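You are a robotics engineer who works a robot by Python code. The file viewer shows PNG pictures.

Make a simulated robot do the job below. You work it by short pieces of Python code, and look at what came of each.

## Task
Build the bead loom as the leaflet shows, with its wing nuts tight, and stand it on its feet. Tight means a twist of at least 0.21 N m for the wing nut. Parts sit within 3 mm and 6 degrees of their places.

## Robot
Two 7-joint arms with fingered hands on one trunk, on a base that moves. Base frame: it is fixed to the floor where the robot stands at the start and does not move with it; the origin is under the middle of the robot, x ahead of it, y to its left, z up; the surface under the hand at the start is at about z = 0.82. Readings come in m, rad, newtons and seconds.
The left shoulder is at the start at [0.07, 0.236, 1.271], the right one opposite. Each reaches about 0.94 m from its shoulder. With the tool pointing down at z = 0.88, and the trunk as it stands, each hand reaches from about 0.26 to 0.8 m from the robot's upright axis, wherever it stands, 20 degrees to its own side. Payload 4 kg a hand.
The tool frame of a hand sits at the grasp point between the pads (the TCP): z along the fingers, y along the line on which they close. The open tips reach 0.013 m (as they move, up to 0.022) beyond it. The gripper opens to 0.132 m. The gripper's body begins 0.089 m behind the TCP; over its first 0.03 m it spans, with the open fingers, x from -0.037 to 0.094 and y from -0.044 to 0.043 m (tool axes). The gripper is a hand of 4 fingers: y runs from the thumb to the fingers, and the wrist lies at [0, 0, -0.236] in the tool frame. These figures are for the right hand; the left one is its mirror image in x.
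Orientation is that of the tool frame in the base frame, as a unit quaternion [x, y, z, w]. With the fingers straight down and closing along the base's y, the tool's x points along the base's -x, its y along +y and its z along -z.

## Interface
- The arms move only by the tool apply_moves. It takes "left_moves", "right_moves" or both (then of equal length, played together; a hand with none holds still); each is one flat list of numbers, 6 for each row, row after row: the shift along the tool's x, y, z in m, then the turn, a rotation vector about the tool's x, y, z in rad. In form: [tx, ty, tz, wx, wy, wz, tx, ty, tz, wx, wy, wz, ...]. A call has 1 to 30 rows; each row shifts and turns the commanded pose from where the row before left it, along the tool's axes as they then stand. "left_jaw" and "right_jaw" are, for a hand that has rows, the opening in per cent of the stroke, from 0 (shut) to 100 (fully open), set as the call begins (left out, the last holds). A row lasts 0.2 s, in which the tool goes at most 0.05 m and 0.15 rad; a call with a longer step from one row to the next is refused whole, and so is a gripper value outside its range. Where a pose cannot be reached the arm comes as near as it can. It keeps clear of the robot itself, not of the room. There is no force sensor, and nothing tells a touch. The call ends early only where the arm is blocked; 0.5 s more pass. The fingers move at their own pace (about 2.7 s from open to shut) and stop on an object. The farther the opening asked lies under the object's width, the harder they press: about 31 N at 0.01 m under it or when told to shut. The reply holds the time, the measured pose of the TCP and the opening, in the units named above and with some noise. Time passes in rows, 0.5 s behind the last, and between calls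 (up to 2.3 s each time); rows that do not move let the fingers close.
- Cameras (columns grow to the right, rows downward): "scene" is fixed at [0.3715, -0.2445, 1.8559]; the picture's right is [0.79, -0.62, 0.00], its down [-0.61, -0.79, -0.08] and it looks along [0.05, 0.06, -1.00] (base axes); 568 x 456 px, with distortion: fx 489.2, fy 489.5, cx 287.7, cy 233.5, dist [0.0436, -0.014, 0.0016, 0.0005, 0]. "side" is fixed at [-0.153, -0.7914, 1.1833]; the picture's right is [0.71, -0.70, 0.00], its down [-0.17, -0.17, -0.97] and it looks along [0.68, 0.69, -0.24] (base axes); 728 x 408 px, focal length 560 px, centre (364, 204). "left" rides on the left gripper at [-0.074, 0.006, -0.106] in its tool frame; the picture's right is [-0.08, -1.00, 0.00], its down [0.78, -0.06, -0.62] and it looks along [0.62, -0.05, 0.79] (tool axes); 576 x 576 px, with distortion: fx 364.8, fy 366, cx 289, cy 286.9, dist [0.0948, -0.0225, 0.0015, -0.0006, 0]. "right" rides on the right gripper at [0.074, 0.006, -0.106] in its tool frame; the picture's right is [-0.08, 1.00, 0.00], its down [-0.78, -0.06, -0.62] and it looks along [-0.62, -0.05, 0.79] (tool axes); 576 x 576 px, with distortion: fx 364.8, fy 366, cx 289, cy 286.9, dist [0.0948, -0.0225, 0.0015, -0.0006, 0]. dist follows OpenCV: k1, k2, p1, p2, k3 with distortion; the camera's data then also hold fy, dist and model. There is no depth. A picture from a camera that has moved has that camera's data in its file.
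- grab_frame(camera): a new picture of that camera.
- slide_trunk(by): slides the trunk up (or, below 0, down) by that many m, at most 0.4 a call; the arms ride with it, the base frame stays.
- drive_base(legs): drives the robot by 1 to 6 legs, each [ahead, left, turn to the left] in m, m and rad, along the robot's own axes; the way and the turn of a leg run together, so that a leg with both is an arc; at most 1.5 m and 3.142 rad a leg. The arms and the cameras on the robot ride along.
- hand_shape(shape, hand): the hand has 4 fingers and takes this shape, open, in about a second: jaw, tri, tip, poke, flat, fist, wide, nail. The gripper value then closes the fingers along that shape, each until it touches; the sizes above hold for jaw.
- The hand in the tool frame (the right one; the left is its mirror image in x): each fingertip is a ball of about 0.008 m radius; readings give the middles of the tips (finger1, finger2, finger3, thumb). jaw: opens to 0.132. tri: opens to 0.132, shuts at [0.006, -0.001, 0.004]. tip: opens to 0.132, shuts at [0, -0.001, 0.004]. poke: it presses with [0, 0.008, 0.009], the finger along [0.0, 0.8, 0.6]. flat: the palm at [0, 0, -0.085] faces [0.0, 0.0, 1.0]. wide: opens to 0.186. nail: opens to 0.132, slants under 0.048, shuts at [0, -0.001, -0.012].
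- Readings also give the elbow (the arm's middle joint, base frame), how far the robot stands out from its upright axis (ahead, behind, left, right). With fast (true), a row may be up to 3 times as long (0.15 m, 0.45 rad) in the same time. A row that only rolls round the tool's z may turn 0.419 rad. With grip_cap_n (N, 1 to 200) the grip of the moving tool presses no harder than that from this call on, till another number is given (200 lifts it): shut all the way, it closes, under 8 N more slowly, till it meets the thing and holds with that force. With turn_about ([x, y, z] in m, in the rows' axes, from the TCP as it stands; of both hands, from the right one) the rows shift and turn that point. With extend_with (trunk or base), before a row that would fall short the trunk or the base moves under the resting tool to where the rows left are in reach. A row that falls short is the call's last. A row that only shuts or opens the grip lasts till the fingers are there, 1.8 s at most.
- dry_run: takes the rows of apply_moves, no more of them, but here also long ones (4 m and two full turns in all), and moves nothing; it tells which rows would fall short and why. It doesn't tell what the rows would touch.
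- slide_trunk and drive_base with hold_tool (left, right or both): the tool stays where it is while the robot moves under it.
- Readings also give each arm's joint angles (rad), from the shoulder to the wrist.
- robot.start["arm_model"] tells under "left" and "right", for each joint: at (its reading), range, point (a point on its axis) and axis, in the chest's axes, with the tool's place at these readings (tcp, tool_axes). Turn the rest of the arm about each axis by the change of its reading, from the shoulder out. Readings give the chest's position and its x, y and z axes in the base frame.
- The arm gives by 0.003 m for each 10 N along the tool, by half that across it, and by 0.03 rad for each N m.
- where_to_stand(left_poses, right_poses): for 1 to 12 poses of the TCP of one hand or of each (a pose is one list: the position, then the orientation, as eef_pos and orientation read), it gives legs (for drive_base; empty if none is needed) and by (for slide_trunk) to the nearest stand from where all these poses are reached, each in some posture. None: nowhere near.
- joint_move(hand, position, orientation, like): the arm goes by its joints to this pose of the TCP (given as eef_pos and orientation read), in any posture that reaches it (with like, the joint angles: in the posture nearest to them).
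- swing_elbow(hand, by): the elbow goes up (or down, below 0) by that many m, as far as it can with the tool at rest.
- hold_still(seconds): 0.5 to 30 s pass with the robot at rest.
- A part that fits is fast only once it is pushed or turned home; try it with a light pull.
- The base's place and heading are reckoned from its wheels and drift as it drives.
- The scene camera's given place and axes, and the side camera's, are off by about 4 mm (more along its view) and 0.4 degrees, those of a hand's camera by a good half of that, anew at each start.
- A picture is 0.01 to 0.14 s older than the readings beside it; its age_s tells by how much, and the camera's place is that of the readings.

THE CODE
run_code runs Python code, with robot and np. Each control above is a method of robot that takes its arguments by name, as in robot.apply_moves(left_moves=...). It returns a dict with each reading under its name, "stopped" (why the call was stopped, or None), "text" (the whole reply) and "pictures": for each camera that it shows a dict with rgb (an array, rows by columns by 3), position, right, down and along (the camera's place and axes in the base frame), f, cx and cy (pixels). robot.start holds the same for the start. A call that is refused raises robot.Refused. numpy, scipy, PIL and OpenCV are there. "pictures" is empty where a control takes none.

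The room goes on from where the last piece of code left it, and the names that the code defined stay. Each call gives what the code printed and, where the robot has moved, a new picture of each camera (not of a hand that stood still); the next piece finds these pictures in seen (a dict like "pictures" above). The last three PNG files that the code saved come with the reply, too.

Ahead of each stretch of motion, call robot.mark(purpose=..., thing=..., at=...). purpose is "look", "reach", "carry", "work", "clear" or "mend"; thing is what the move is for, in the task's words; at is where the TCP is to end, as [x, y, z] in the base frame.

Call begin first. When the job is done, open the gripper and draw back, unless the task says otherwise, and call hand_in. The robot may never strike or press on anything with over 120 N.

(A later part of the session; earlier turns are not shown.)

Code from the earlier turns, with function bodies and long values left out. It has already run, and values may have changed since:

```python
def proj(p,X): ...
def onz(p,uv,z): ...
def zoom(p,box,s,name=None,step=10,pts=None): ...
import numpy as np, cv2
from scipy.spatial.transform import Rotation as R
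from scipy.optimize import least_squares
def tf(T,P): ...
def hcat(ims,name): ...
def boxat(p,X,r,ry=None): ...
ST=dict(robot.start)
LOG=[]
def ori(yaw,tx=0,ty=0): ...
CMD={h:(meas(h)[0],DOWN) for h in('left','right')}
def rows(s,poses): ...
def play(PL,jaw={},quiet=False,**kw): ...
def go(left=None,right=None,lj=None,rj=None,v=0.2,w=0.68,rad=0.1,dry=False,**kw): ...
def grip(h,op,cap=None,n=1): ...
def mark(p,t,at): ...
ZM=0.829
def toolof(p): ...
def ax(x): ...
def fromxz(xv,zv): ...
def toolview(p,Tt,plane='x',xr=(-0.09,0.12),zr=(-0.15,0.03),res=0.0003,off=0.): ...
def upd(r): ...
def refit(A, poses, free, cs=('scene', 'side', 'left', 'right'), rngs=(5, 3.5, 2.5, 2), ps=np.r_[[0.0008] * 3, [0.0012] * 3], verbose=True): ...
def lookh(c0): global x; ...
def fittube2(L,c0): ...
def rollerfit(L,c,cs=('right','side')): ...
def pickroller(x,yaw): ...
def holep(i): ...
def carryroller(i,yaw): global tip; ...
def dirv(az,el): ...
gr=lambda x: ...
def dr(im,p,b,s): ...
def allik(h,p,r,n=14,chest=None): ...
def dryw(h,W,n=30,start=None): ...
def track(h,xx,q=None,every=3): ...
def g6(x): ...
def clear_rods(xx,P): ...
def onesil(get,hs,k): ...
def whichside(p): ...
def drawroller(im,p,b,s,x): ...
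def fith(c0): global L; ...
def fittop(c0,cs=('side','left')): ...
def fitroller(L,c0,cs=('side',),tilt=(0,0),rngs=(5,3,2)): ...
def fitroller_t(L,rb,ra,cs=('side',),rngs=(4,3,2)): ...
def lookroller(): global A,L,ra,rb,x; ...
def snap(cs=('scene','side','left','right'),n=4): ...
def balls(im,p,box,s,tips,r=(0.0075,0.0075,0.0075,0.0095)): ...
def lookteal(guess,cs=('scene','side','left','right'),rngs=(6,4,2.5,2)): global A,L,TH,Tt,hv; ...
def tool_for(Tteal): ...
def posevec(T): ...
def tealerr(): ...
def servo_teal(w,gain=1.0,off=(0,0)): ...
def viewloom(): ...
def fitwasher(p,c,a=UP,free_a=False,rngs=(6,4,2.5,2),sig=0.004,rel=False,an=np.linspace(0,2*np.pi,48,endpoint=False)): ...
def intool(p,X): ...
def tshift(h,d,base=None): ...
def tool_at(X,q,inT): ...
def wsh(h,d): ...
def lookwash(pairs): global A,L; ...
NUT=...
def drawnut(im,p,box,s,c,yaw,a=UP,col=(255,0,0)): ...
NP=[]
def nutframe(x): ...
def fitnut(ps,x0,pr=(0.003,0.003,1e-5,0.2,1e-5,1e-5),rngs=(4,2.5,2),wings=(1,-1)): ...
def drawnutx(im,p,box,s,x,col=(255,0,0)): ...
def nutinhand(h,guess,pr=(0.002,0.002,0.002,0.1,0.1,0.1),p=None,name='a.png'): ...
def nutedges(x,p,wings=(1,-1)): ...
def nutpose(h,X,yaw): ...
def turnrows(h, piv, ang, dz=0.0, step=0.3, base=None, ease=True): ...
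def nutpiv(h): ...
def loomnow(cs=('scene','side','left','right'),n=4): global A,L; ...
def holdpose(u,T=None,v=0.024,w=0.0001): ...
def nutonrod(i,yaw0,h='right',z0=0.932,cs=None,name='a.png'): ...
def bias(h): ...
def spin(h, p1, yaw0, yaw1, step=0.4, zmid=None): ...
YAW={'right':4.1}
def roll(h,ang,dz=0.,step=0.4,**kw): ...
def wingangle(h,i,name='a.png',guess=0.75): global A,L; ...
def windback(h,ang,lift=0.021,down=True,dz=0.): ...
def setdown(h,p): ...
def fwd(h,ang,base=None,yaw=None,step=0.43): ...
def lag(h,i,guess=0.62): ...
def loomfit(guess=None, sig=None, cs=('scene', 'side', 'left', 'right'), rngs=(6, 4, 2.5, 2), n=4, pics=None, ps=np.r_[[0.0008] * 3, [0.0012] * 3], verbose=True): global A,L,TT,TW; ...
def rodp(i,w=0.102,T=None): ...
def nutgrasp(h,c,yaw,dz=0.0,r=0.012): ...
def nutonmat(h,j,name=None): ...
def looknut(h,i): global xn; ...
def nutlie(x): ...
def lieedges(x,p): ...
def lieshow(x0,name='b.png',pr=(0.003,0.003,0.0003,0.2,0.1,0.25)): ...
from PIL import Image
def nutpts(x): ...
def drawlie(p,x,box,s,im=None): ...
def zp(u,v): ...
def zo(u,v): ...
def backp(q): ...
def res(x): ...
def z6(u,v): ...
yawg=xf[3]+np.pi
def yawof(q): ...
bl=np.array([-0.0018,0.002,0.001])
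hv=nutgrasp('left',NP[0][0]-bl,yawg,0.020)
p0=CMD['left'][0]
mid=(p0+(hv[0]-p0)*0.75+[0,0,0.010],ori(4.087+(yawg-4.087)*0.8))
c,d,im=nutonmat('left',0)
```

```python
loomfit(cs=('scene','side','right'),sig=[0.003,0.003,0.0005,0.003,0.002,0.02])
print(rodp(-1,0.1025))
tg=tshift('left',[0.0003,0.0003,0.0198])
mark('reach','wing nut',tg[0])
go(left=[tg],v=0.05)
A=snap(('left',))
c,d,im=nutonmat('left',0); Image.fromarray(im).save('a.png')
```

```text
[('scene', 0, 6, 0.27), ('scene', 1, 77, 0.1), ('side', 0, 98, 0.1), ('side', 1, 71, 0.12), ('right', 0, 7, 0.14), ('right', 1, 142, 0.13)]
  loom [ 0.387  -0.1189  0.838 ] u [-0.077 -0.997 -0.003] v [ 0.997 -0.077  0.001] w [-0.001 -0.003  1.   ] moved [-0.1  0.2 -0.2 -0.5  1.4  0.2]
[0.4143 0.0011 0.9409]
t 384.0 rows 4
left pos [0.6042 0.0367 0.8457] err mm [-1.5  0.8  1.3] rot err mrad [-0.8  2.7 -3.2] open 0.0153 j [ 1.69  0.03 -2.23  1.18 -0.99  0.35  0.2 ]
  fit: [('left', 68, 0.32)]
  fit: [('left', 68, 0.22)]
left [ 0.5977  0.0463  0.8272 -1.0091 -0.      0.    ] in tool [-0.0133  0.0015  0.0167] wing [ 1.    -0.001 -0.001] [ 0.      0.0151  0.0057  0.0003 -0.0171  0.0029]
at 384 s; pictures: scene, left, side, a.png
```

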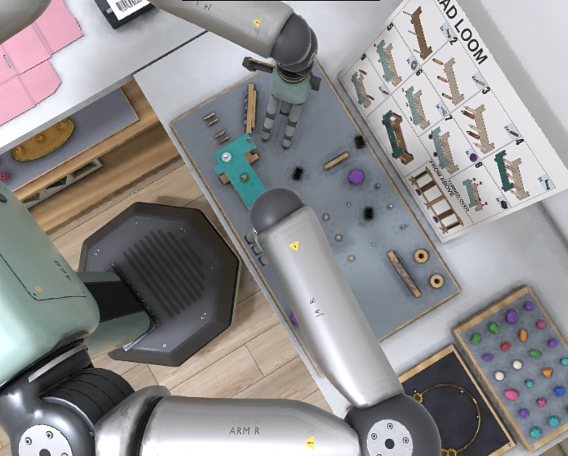

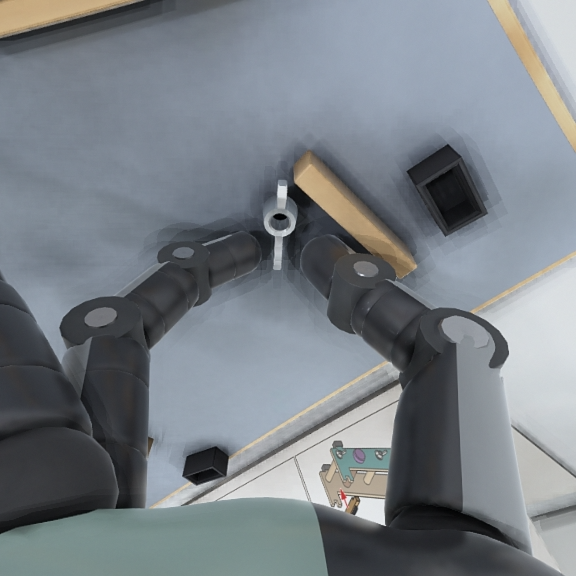

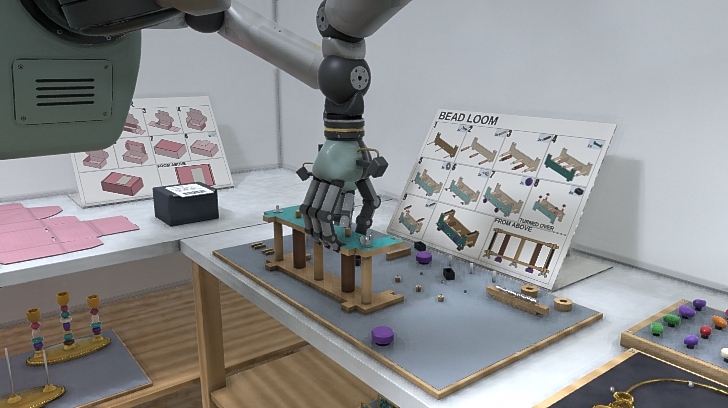

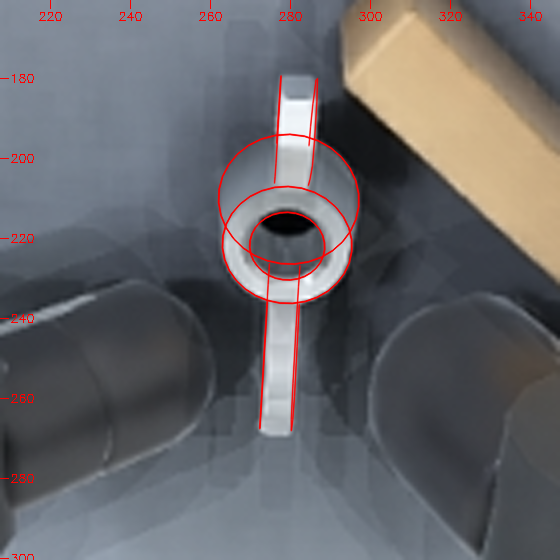

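```python
for k in range(3):
    A=snap(('left',),6); p=A['left']; T=toolof(p)
    xf=fitnut([p],np.r_[0.5975,0.0465,0.828,-1.009,0,0],(0.003,0.003,0.003,0.2,1e-5,1e-5),rngs=(4,3,2)); print(T[:3,3].round(4),xf.round(4),intool(p,xf[:3]).round(4))
    xf=fitnut([p],np.r_[0.5975,0.0465,0.829,-1.009,0,0],(0.003,0.003,0.00002,0.2,1e-5,1e-5),rngs=(4,3,2)); print('   ',xf.round(4),intool(p,xf[:3]).round(4))
```

```text
fit: [('left', 68, 0.19)]
[0.6061 0.0358 0.8438] [ 0.5979  0.046   0.8264 -1.0091 -0.      0.    ] [-0.013   0.0015  0.0175]
  fit: [('left', 68, 0.32)]
    [ 0.5972  0.047   0.829  -1.0089 -0.      0.    ] [-0.0141  0.0015  0.0148]
  fit: [('left', 68, 0.2)]
[0.6061 0.0358 0.8438] [ 0.5979  0.046   0.8264 -1.0091 -0.      0.    ] [-0.013   0.0015  0.0175]
  fit: [('left', 68, 0.32)]
    [ 0.5972  0.047   0.829  -1.0089 -0.      0.    ] [-0.0141  0.0015  0.0148]
  fit: [('left', 68, 0.19)]
[0.6061 0.0358 0.8438] [ 0.5979  0.046   0.8263 -1.0091 -0.      0.    ] [-0.0129  0.0014  0.0176]
  fit: [('left', 68, 0.32)]
    [ 0.5972  0.047   0.829  -1.0089 -0.      0.    ] [-0.0141  0.0015  0.0148]
at 384 s; pictures: none, as the robot has not moved
```

```python
tg=tshift('left',[-0.0019,0.0015,0.0])
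play({'left':[tg]})
A=snap(('left',),2); p=A['left']
xf=fitnut([p],np.r_[0.5972,0.047,0.829,-1.009,0,0],(0.003,0.003,0.0005,0.2,1e-5,1e-5),rngs=(6,4,3,2)); ci=intool(p,xf[:3]); print(ci.round(4))
assert -0.0132<ci[0]<-0.0105 and abs(ci[1])<0.0015
mark('reach','wing nut',tg[0])
grip('left',0,10)
up=[tshift('left',[0,0,-z]) for z in (0.004,0.014,0.028,0.040)]
mark('carry','wing nut',up[-1][0])
play({'left':up})
A=snap(('left',),4)
x,NT=nutinhand('left',[-0.0116,-0.0008,0.0155]); print(ST['left_fingertips'])
```

```text
t 384.7 rows 1
left pos [0.6029 0.0387 0.8465] err mm [-0.5  2.   2.1] rot err mrad [-0.8  2.7 -3.2] open 0.0153 j [ 1.69  0.04 -2.22  1.19 -0.99  0.34  0.21]
  fit: [('left', 68, 0.21)]
[-0.0104 -0.0005  0.0171]
Traceback (most recent call last):
  File "code172", line 5, in <module>
    assert -0.0132<ci[0]<-0.0105 and abs(ci[1])<0.0015
           ^^^^^^^^^^^^^^^^^^^^^^^^^^^^^^^^^^^^^^^^^^^
AssertionError
at 385 s; pictures: scene, side
```

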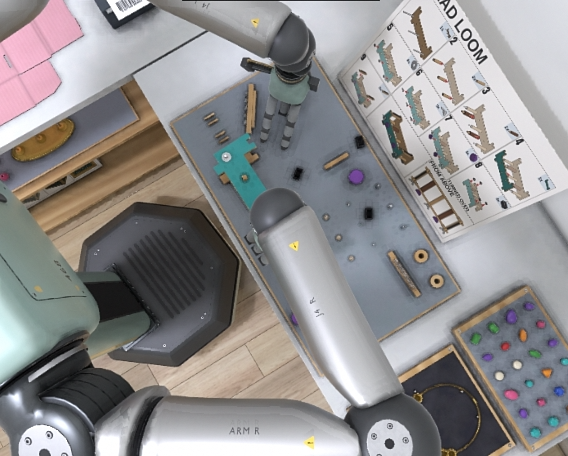

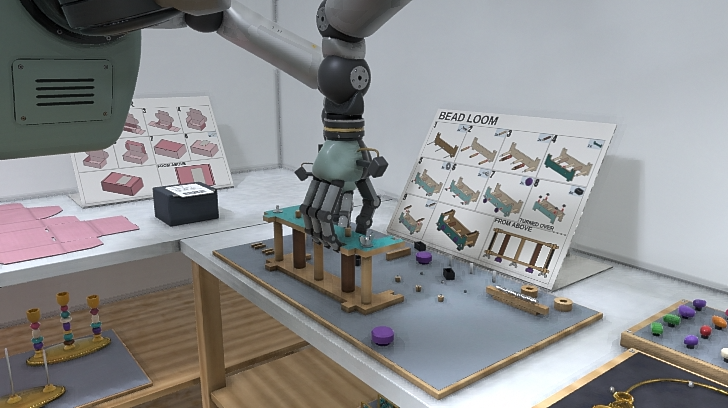

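```python
tg=tshift('left',[0.0005,0.0,0.0010])
play({'left':[tg]})
A=snap(('left',),2); p=A['left']
xf=fitnut([p],np.r_[0.5972,0.047,0.829,-1.009,0,0],(0.003,0.003,0.0005,0.2,1e-5,1e-5),rngs=(6,4,3,2)); ci=intool(p,xf[:3]); print(ci.round(4))
assert -0.0137<ci[0]<-0.0100 and abs(ci[1])<0.002
mark('reach','wing nut',tg[0])
grip('left',0,10)
up=[tshift('left',[0,0,-z]) for z in (0.004,0.014,0.028,0.040)]
mark('carry','wing nut',up[-1][0])
play({'left':up})
A=snap(('left',),4)
x,NT=nutinhand('left',[-0.0116,-0.0008,0.0155]); print(ST['left_fingertips'])
```

```text
t 385.2 rows 1
left pos [0.6023 0.0384 0.8447] err mm [-1.4  2.2  1.3] rot err mrad [-0.8  2.7 -3.2] open 0.0153 j [ 1.69  0.04 -2.23  1.19 -0.99  0.34  0.21]
  fit: [('left', 68, 0.28)]
[-0.0114 -0.0002  0.0157]
t 386.5 rows 1
left pos [0.6037 0.0379 0.8449] err mm [0.  1.7 1.5] rot err mrad [-1.8  1.  -3.2] open 0.0 j [ 1.69  0.04 -2.22  1.19 -0.99  0.34  0.21]
[[-0.0233  0.0996 -0.0091]
 [ 0.0009  0.0053  0.0051]
 [ 0.0229  0.1006 -0.01  ]
 [ 0.0004 -0.0092  0.0028]]
t 387.8 rows 4
left pos [0.602  0.0375 0.8855] err mm [-1.7  1.3  2.1] rot err mrad [-0.8  2.7 -3.2] open 0.0 j [ 1.76  0.06 -2.19  1.25 -1.04  0.36  0.22]
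  fit: [('left', 22, 0.5)]
nut [ 0.5958  0.0474  0.8702 -1.0527  0.0094  0.0185] in tool [-0.0126 -0.0009  0.0139] wing [ 0.999  0.041 -0.011] axis [-0.011 -0.016 -1.   ]
[[-0.023, 0.0807, 0.0034], [-0.0003, 0.003, 0.0049], [0.0236, 0.079, 0.0028], [0.0, -0.0072, 0.0025]]
at 388 s; pictures: scene, left, side, a.png
```

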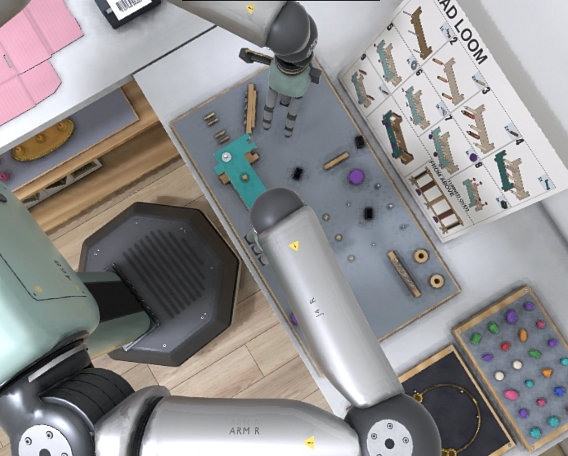

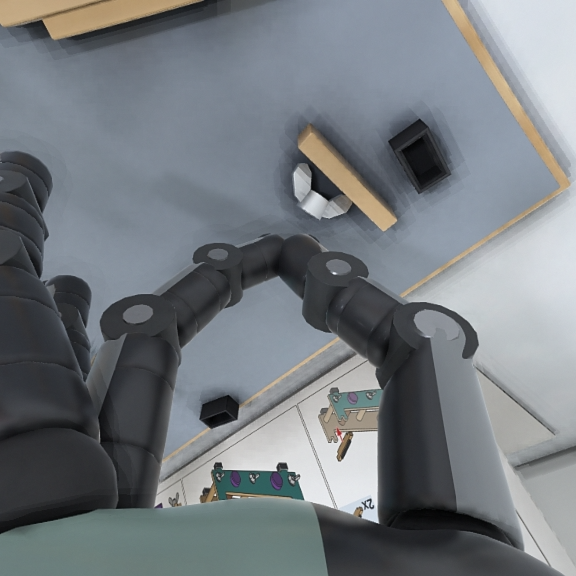

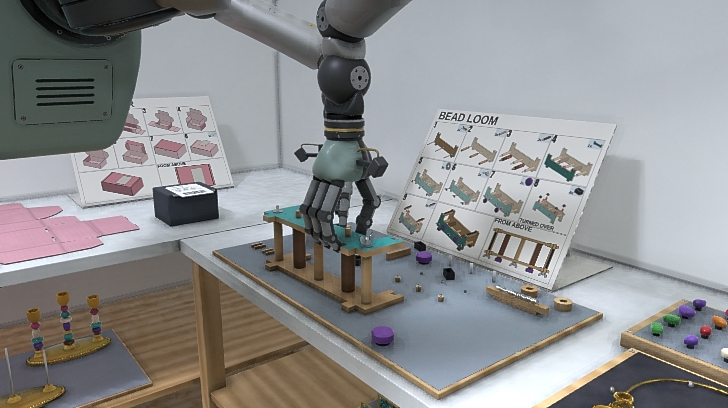

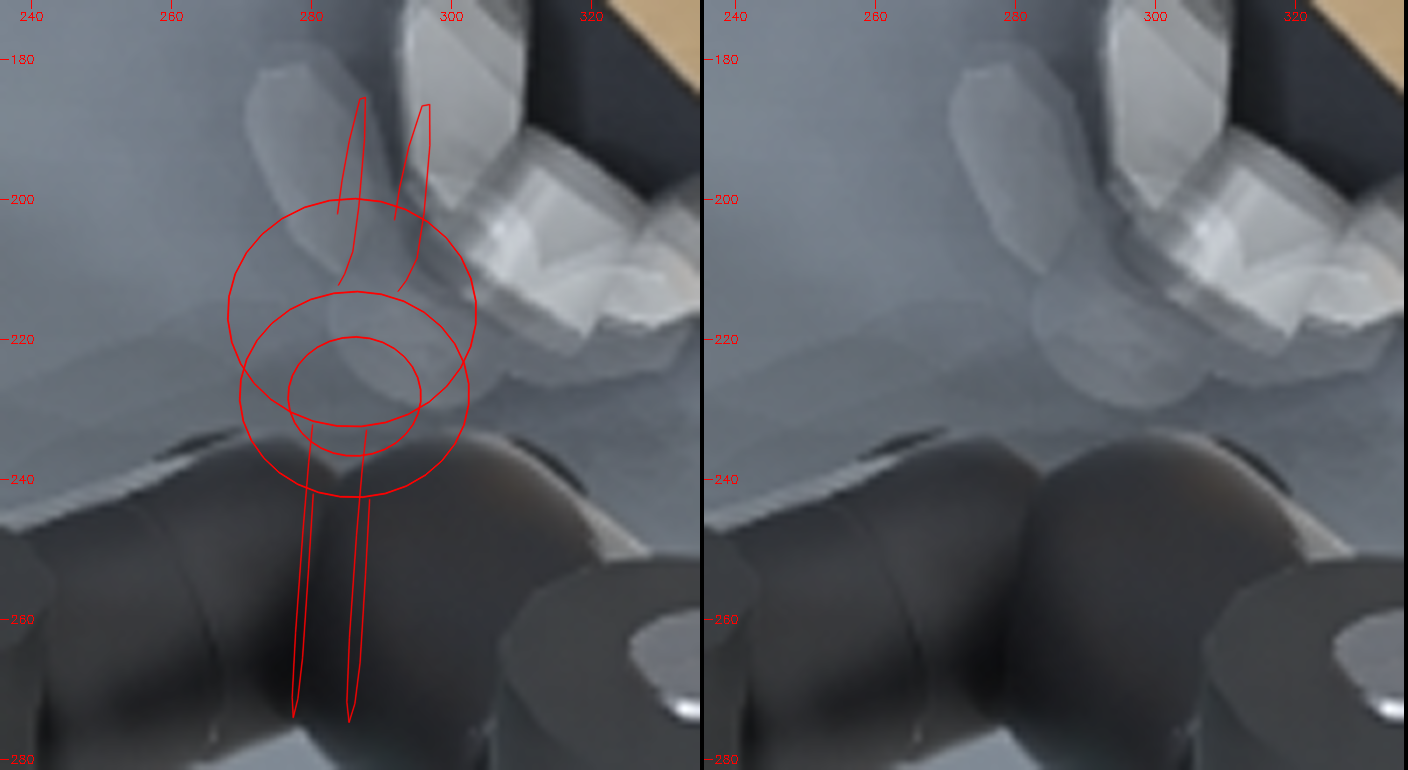

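```python
A=snap(n=6); p=A['left']
zoom(p,(270,120,410,250),7,'a.png')
print(ST['left_fingertips'],ST['left_opening'])
```

```text
[[-0.023, 0.0807, 0.0034], [-0.0003, 0.003, 0.0049], [0.0236, 0.079, 0.0028], [0.0, -0.0072, 0.0025]] 0.0
at 388 s; pictures: a.png
```

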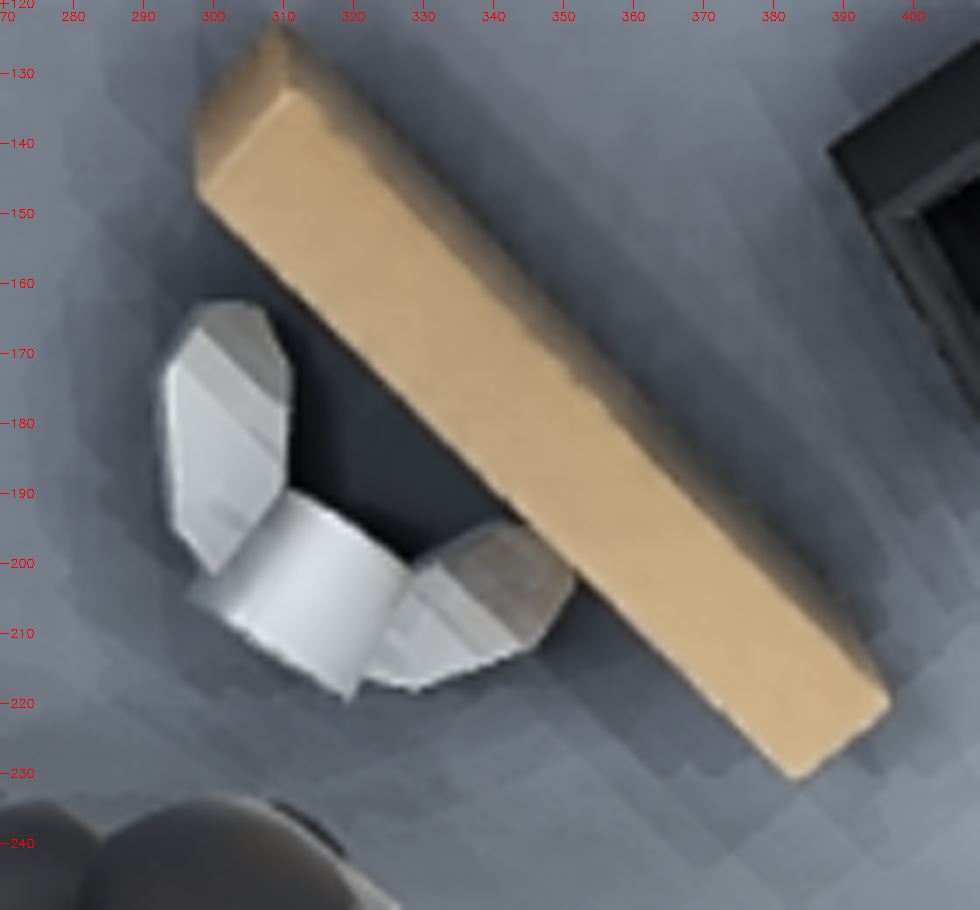

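```python
NUT['prof']=np.array([[0.006,0.001],[0.0103,0.0022],[0.016,0.0095],[0.0157,0.0145],[0.0128,0.0162],[0.0088,0.0144],[0.0056,0.0086]]) if False else NUT['prof']
def z7(u,v): return np.array([270+u/7-0.5,120+v/7-0.5])
b1=onz(p,z7(190,598),ZM+0.007); b2=onz(p,z7(350,700),ZM+0.007); w1=onz(p,z7(215,300),ZM+0.003); w2=onz(p,z7(578,580),ZM+0.003)
cb=(b1+b2)/2; aw=(w1+w2)/2-cb; print(b1,b2,w1,w2,cb,np.arctan2(aw[1],aw[0]))
x0=np.r_[cb[:2],0.8355,np.arctan2(aw[1],aw[0]),0.28,0]
XL=lieshow(x0,'b.png')
for q in [(197,190),(795,780),(290,90),(890,705)]: print('rail top',onz(p,z7(*q),ZM+0.013).round(4))
```

```text
[0.6067 0.0407 0.836 ] [0.6198 0.0413 0.836 ] [0.5971 0.0559 0.832 ] [0.628  0.0556 0.832 ] [0.6132 0.041  0.836 ] 1.6170736726599382
  fit: [('left', 32, 0.36)]
[0.6122 0.0414 0.8355 1.5542 0.2763 0.0527] base in tool [ 0.0011 -0.0117  0.0486] axis [-0.807 -0.524  0.272]
rail top [0.5902 0.0628 0.842 ]
rail top [0.6448 0.0563 0.842 ]
rail top [0.5911 0.07   0.842 ]
rail top [0.6458 0.0637 0.842 ]
at 388 s; pictures: b.png
```

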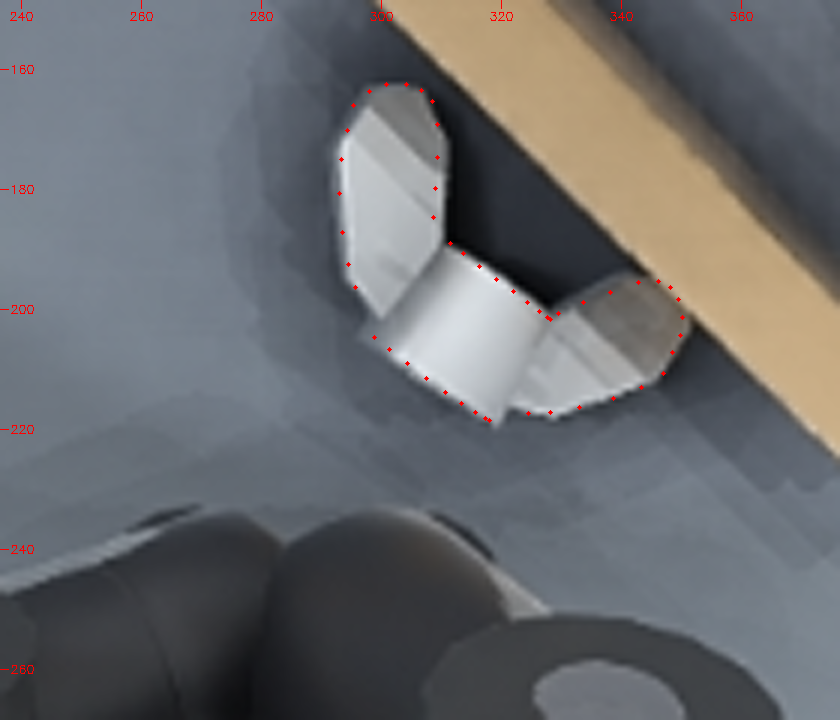

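```python
c,d,n,a=nutlie(XL); ah=np.array([a[0],a[1],0]); ah/=np.linalg.norm(ah)
q=ori(YAW['left']); bl=np.array([-0.0016,0.0015,0.0013])
ball=np.r_[(c+ah*0.0035)[:2],ZM+0.0201+0.010]
tg=tool_at(ball-bl,q,[0,0.0738,0.0055]); print(tg[0])
p0=CMD['left'][0]
n=14; f=np.arange(1,n+1)/n; s=f*f*(3-2*f)*0.4+0.6*f
ps=[(np.r_[p0[:2]+(tg[0]-p0)[:2]*k, p0[2]+(tg[0][2]-p0[2])*k**3],q) for k in s]
go(left=[tg],dry=True)
print(robot.dry_run(left_moves=[float(v) for v in np.ravel(rows(CMD['left'],[tg,(tg[0]-ah*0.022-[0,0,0.012],q)]))])['text'])
```

```text
[0.6764 0.0827 0.8633]
4 every row is in reach
left fingertips at the last pose, as now bent (base frame): [[0.595, 0.061, 0.861], [0.673, 0.083, 0.859], [0.62, 0.022, 0.861], [0.681, 0.088, 0.861]]
every row is in reach
left fingertips at the last pose, as now bent (base frame): [[0.595, 0.039, 0.849], [0.672, 0.061, 0.847], [0.619, 0.0, 0.849], [0.681, 0.066, 0.849]]
at 388 s; pictures: scene, side
```

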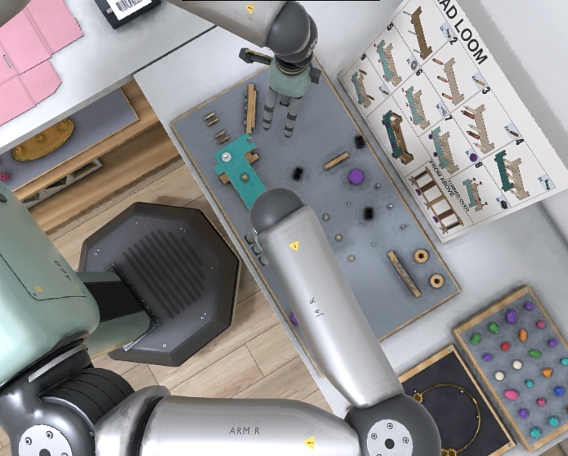

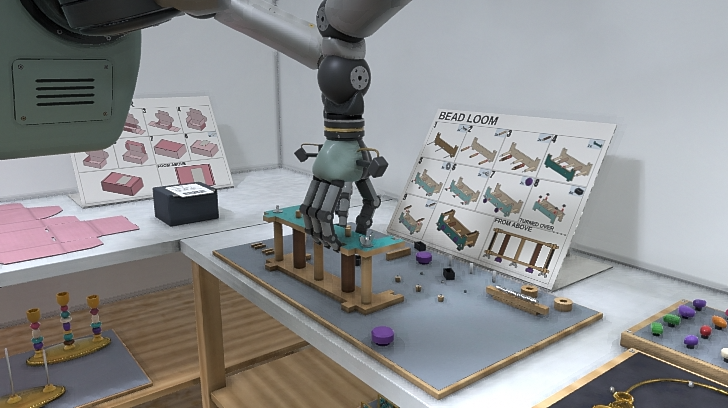

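```python
mark('mend','wing nut',tg[0])
play({'left':ps},{'left':0.132})
A=snap(n=6); XL=lieshow(XL,'b.png'); print(ST['left_fingertips'], toolof(A['left'])[:3,3])
```

```text
t 391.1 rows 14
left pos [0.6754 0.0831 0.8643] err mm [-1.   0.4  1. ] rot err mrad [-2.5  3.7 -3.2] open 0.1307 j [ 1.62 -0.03 -2.26  0.77 -1.08  0.52 -0.1 ]
  fit: [('left', 21, 0.73)]
[0.6157 0.042  0.8356 1.6614 0.2535 0.1464] base in tool [0.0011 0.0725 0.0286] axis [-0.864 -0.438  0.25 ]
[[-0.0229, 0.1021, -0.0115], [0.0003, 0.0741, 0.0053], [0.0234, 0.096, -0.0059], [0.0, -0.0755, 0.0024]] [0.6765 0.0814 0.8641]
at 391 s; pictures: scene, left, side, b.png
```

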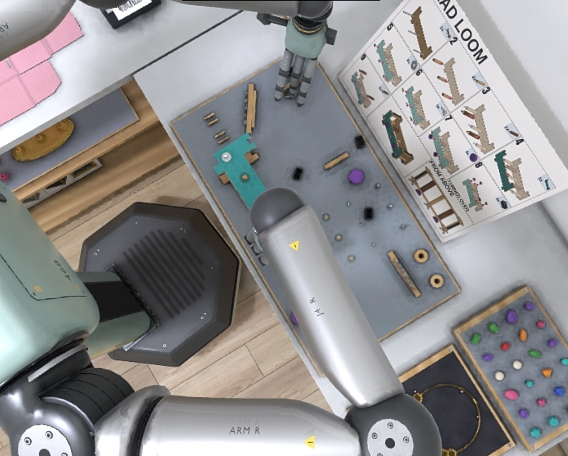

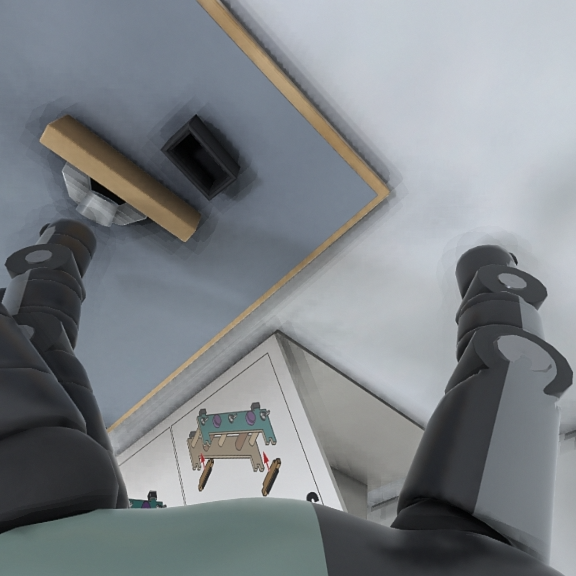

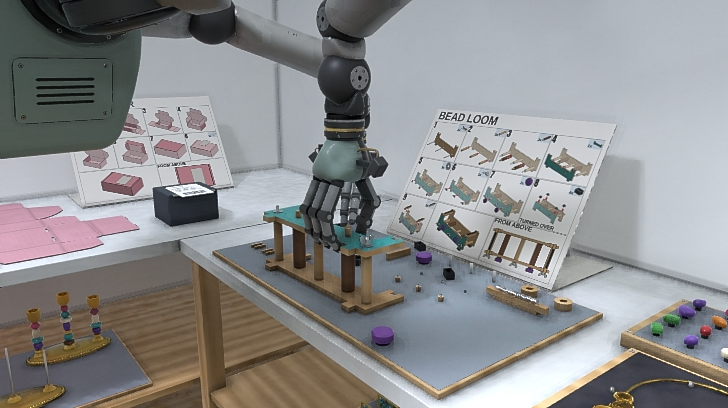

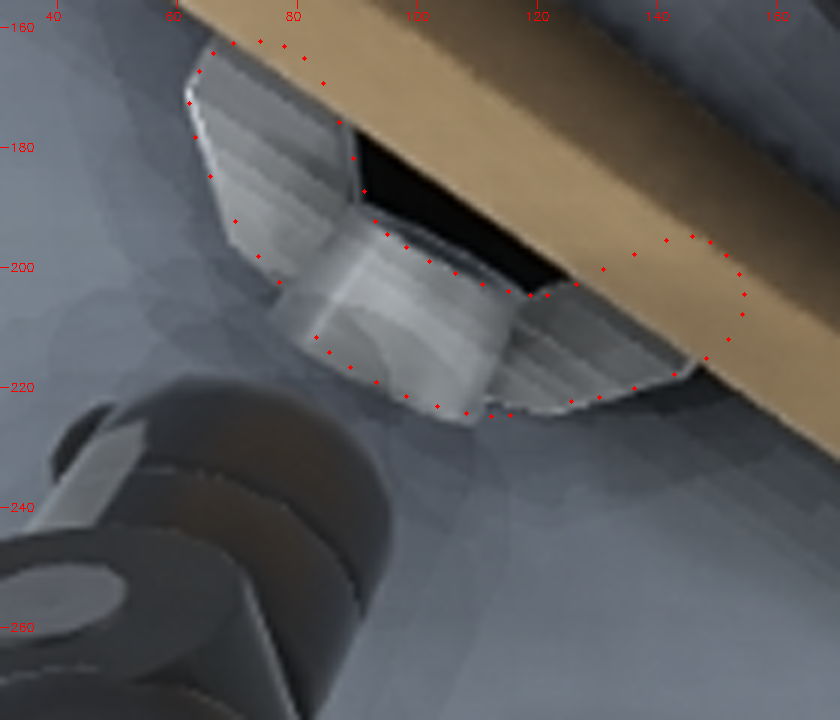

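```python
p=A['left']; Ti=np.linalg.inv(toolof(p)); bo=boxat(p,XL[:3],70,60)
def zo(u,v): return np.array([bo[0]+u/6-0.5,bo[1]+v/6-0.5])
XL0=np.array([0.6122,0.0414,0.8355,1.5542,0.2763,0.0527])
pts={(0.016,0.0095):(188,92),(0.0103,0.0022):(232,243),(-0.016,0.0095):(692,375),(-0.0103,0.0022):(548,413)}
def res(x):
    c,d,n,a=nutlie(x); n=n*np.sign(n[2]); r=[]
    for k,q in pts.items(): r+=list(proj(p,np.array([c+k[0]*d+k[1]*a+NUT['t']*n]))[0]-zo(*q))
    return np.r_[r,(x[2:]-XL0[2:])/[0.0005,0.03,0.02,0.03]]
s=least_squares(res,XL0,x_scale=[.001,.001,.001,.1,.1,.1]); XL=s.x; c,d,n,a=nutlie(XL)
print(XL.round(4),s.fun.round(2), tf(Ti,c).round(4),(Ti[:3,:3]@a).round(3))
Image.fromarray(drawlie(p,XL,np.array(bo),6)).save('a.png')
```

```text
[0.6137 0.041  0.8352 1.5492 0.2801 0.0467] [-1.02 -0.64 -0.34 -0.28 -0.02  0.42  1.57  0.88 -0.5  -0.17  0.19 -0.2 ] [0.0008 0.0746 0.029 ] [-0.803 -0.528  0.276]
at 391 s; pictures: a.png
```

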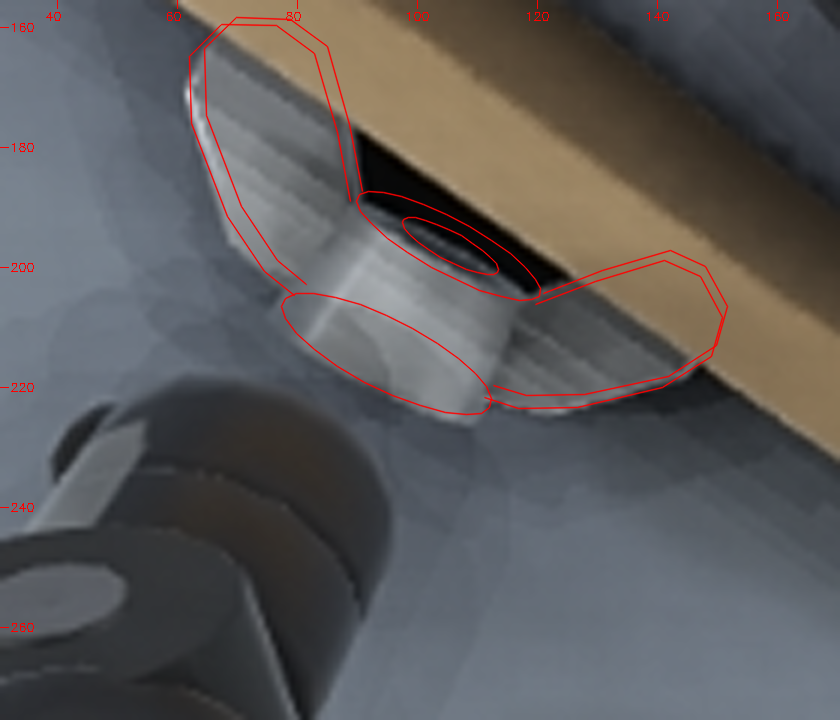

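```python
ps=[tshift('left',[-0.0024,-0.0014,0.003]),tshift('left',[-0.0024,-0.0014,0.0075]),tshift('left',[-0.0024,-0.0014,0.0098])]
mark('mend','wing nut',ps[-1][0])
play({'left':ps})
A=snap(('left',),6); p=A['left']; Ti=np.linalg.inv(toolof(p)); c,d,n,a=nutlie(XL); print(toolof(p)[:3,3],tf(Ti,c).round(4),ST['left_fingertips'])
box=np.array((20,150,160,280)); hcat([zoom(p,box,6,None,20),drawlie(p,XL,box,6)],'a.png')
```

```text
t 392.1 rows 3
left pos [0.6749 0.0858 0.8541] err mm [-1.4  0.3  0.6] rot err mrad [-0.8  2.7 -3.2] open 0.1307 j [ 1.61 -0.03 -2.27  0.76 -1.07  0.51 -0.1 ]
[0.6757 0.086  0.8544] [0.0052 0.0764 0.0194] [[-0.0229, 0.1021, -0.0115], [0.0003, 0.0741, 0.0053], [0.0234, 0.096, -0.0059], [0.0, -0.0755, 0.0024]]
at 392 s; pictures: scene, left, side, a.png
```

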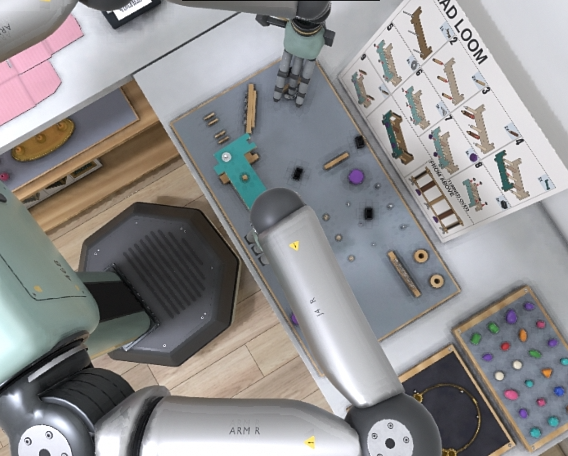

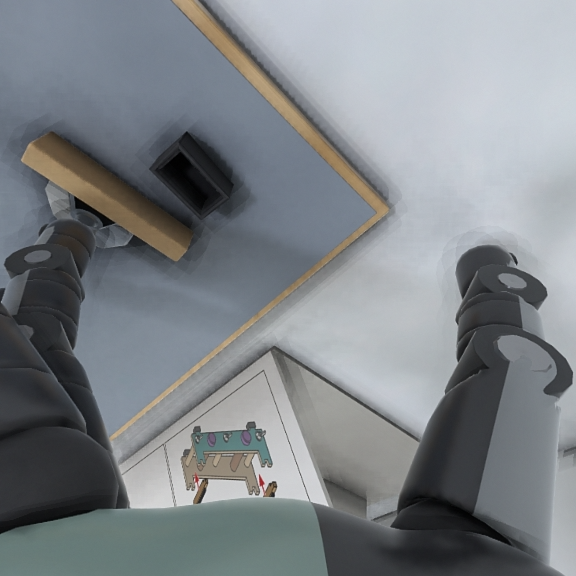

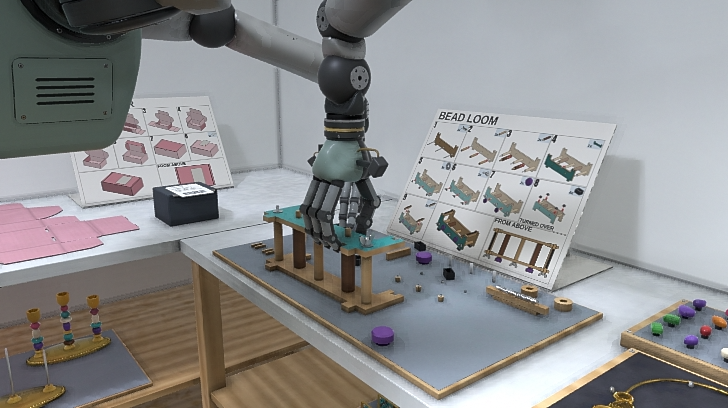

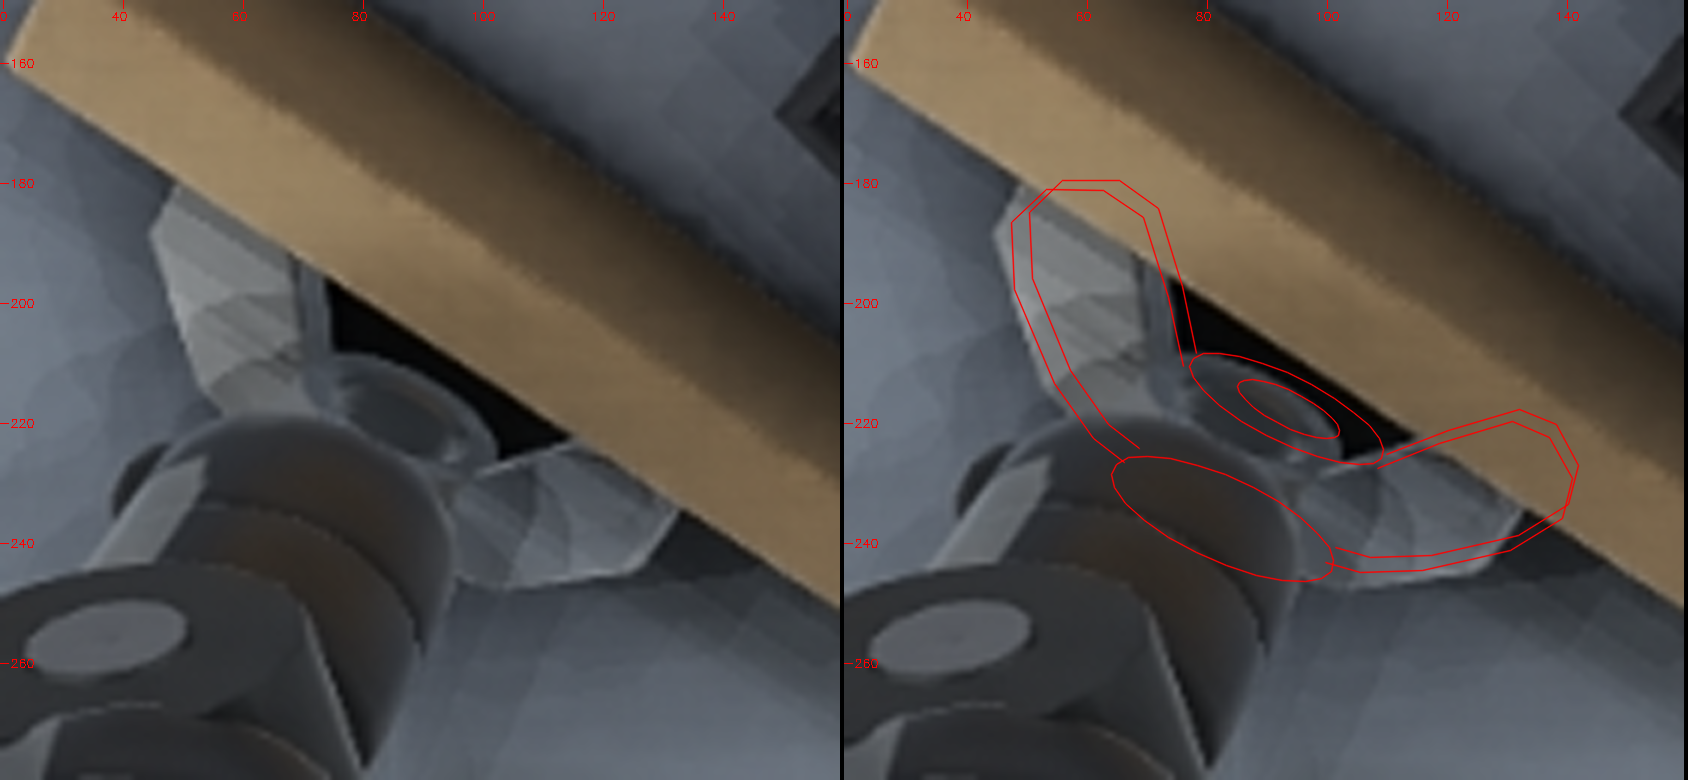

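```python
dv=np.array([0.835,0.55,0])
b=CMD['left']
ps=[tshift('left',np.array([0,0.0,0.0011])+dv*s,b) for s in (0.001,0.004,0.008,0.012,0.016,0.019)]
mark('mend','wing nut',ps[-1][0])
play({'left':ps})
A=snap(('left',))
zoom(A['left'],(10,150,170,300),6,'a.png')
print(toolof(A['left'])[:3,3], ST['left_fingertips'])
```

```text
t 393.7 rows 6
left pos [0.6747 0.0684 0.8528] err mm [-1.2  1.9  0.4] rot err mrad [-0.8  2.7 -3.2] open 0.1307 j [ 1.59 -0.08 -2.28  0.71 -1.07  0.53 -0.09]
[0.6754 0.0674 0.8533] [[-0.0229, 0.1021, -0.0115], [0.0003, 0.0741, 0.0053], [0.0234, 0.096, -0.0059], [0.0, -0.0755, 0.0024]]
at 394 s; pictures: scene, left, side, a.png
```

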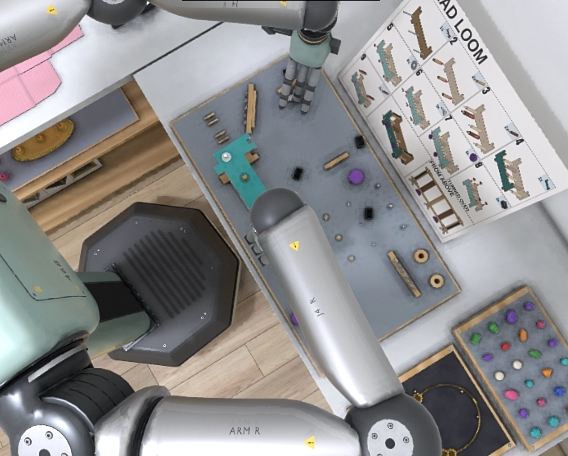

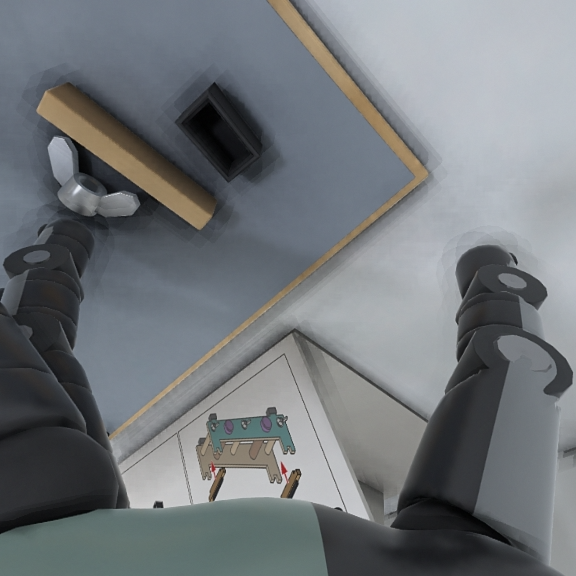

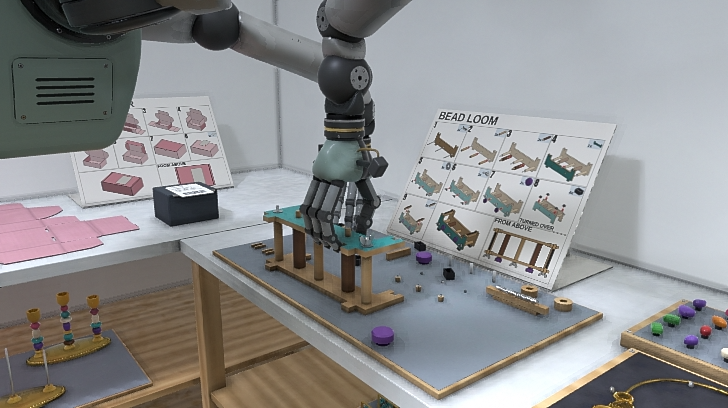

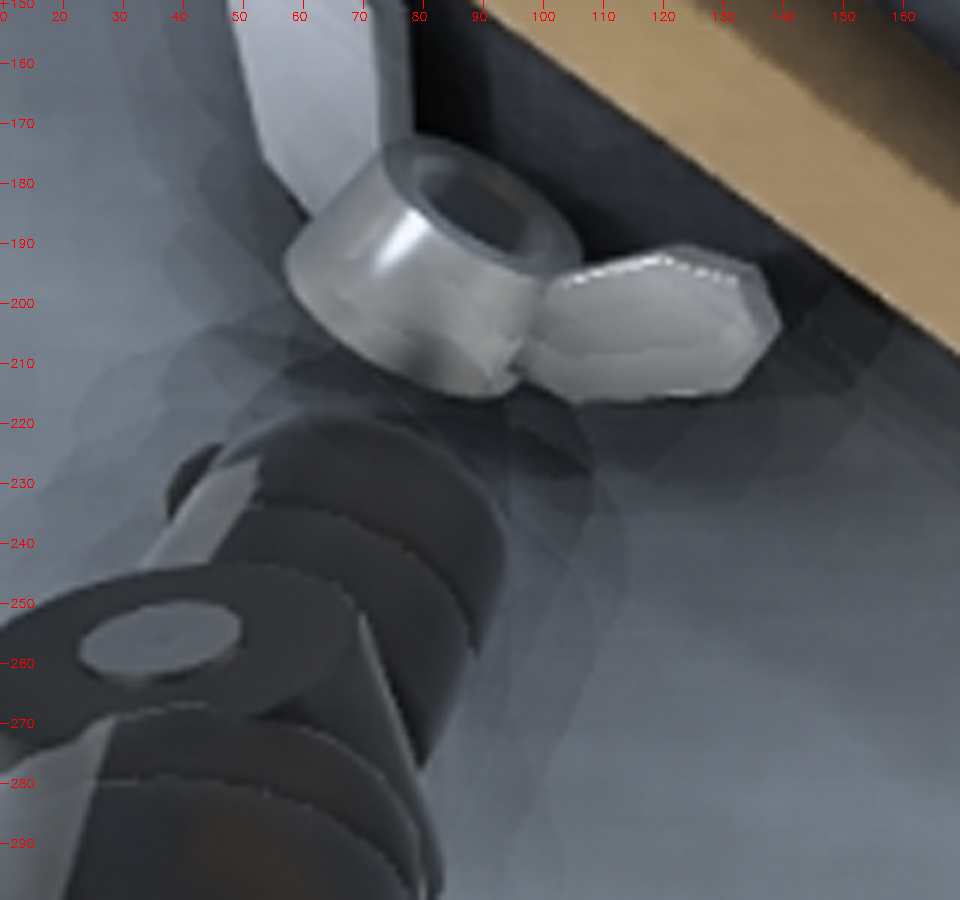

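```python
A=snap(('left',),6); p=A['left']; Ti=np.linalg.inv(toolof(p))
bo=np.array((30,120,160,240)); im=zoom(p,bo,7,'a.png')
x0=XL.copy(); x0[1]-=0.001; x0[4]=0.1
XL=lieshow(x0,'b.png')
```

```text
fit: [('left', 27, 0.76)]
[ 0.6138  0.0413  0.8352  1.4948 -0.0565 -0.1016] base in tool [-0.0106  0.0661  0.0183] axis [-0.803 -0.593 -0.057]
at 394 s; pictures: a.png, b.png
```

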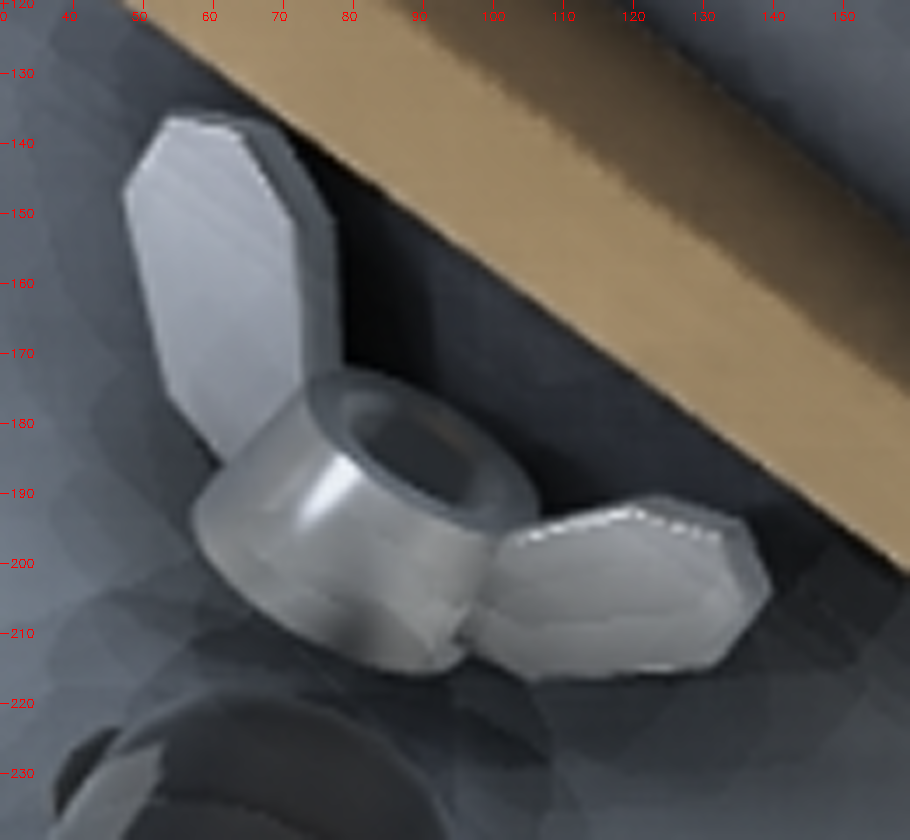

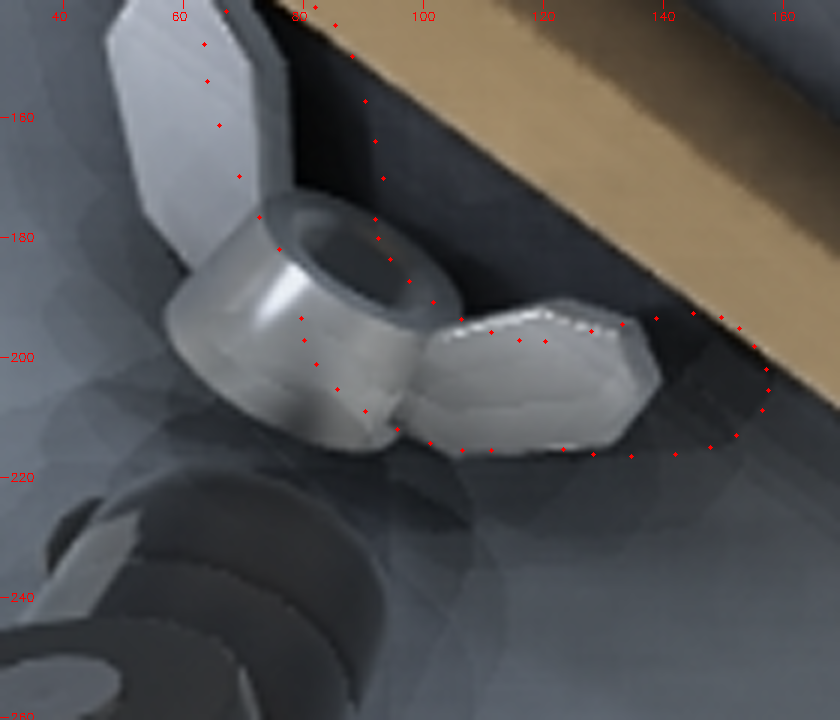

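```python
def lievert(p,bo,s,pts,x0,top=None,pr=(0.0005,0.3,0.3,0.4),name='a.png'):
    zz=lambda u,v: np.array([bo[0]+u/s-0.5,bo[1]+v/s-0.5]); Ti=np.linalg.inv(toolof(p))
    def res(x):
        c,d,n,a=nutlie(x); n=n*np.sign(n[2]); r=[]
        for k,q in pts.items(): r+=list(proj(p,np.array([c+k[0]*d*0.001+k[1]*a*0.001+NUT['t']*n]))[0]-zz(*q))
        if top is not None: r+=list(proj(p,np.array([c+a*NUT['h']]))[0]-zz(*top))
        return np.r_[r,(x[2:]-x0[2:])/pr]
    s_=least_squares(res,x0,x_scale=[.001,.001,.001,.1,.1,.1]); x=s_.x; c,d,n,a=nutlie(x)
    print(x.round(4),np.abs(s_.fun).max().round(2),'base',tf(Ti,c).round(4),'axis',(Ti[:3,:3]@a).round(3),'wing',(Ti[:3,:3]@d).round(3))
    Image.fromarray(drawlie(p,x,np.array(bo),s)).save(name); return x
NUT['prof']=np.array([[0.006,0.0006],[0.0103,0.0022],[0.0132,0.006],[0.016,0.0095],[0.0157,0.0145],[0.0128,0.0162],[0.0088,0.0144],[0.0056,0.0086]]) if False else NUT['prof']
pts={(16,9.5):(125,195),(15.6,14.6):(168,118),(12.7,16.2):(235,132),(8.7,14.4):(292,222),(10.3,2.2):(168,395),(-8.7,14.4):(640,510),(-12.7,16.2):(728,538),(-15.6,14.6):(752,598),(-16,9.5):(712,668),(-10.3,2.2):(538,682)}
XL=lievert(p,bo,7,pts,np.r_[0.609,0.041,0.8354,1.55,0.09,0],top=(420,445))
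```

```text
[ 0.6083  0.0376  0.8353  1.462   0.0228 -0.1862] 2.24 base [-0.0104  0.0727  0.0182] axis [-0.784 -0.62   0.022] wing [-0.606  0.773  0.188]
at 394 s; pictures: a.png
```

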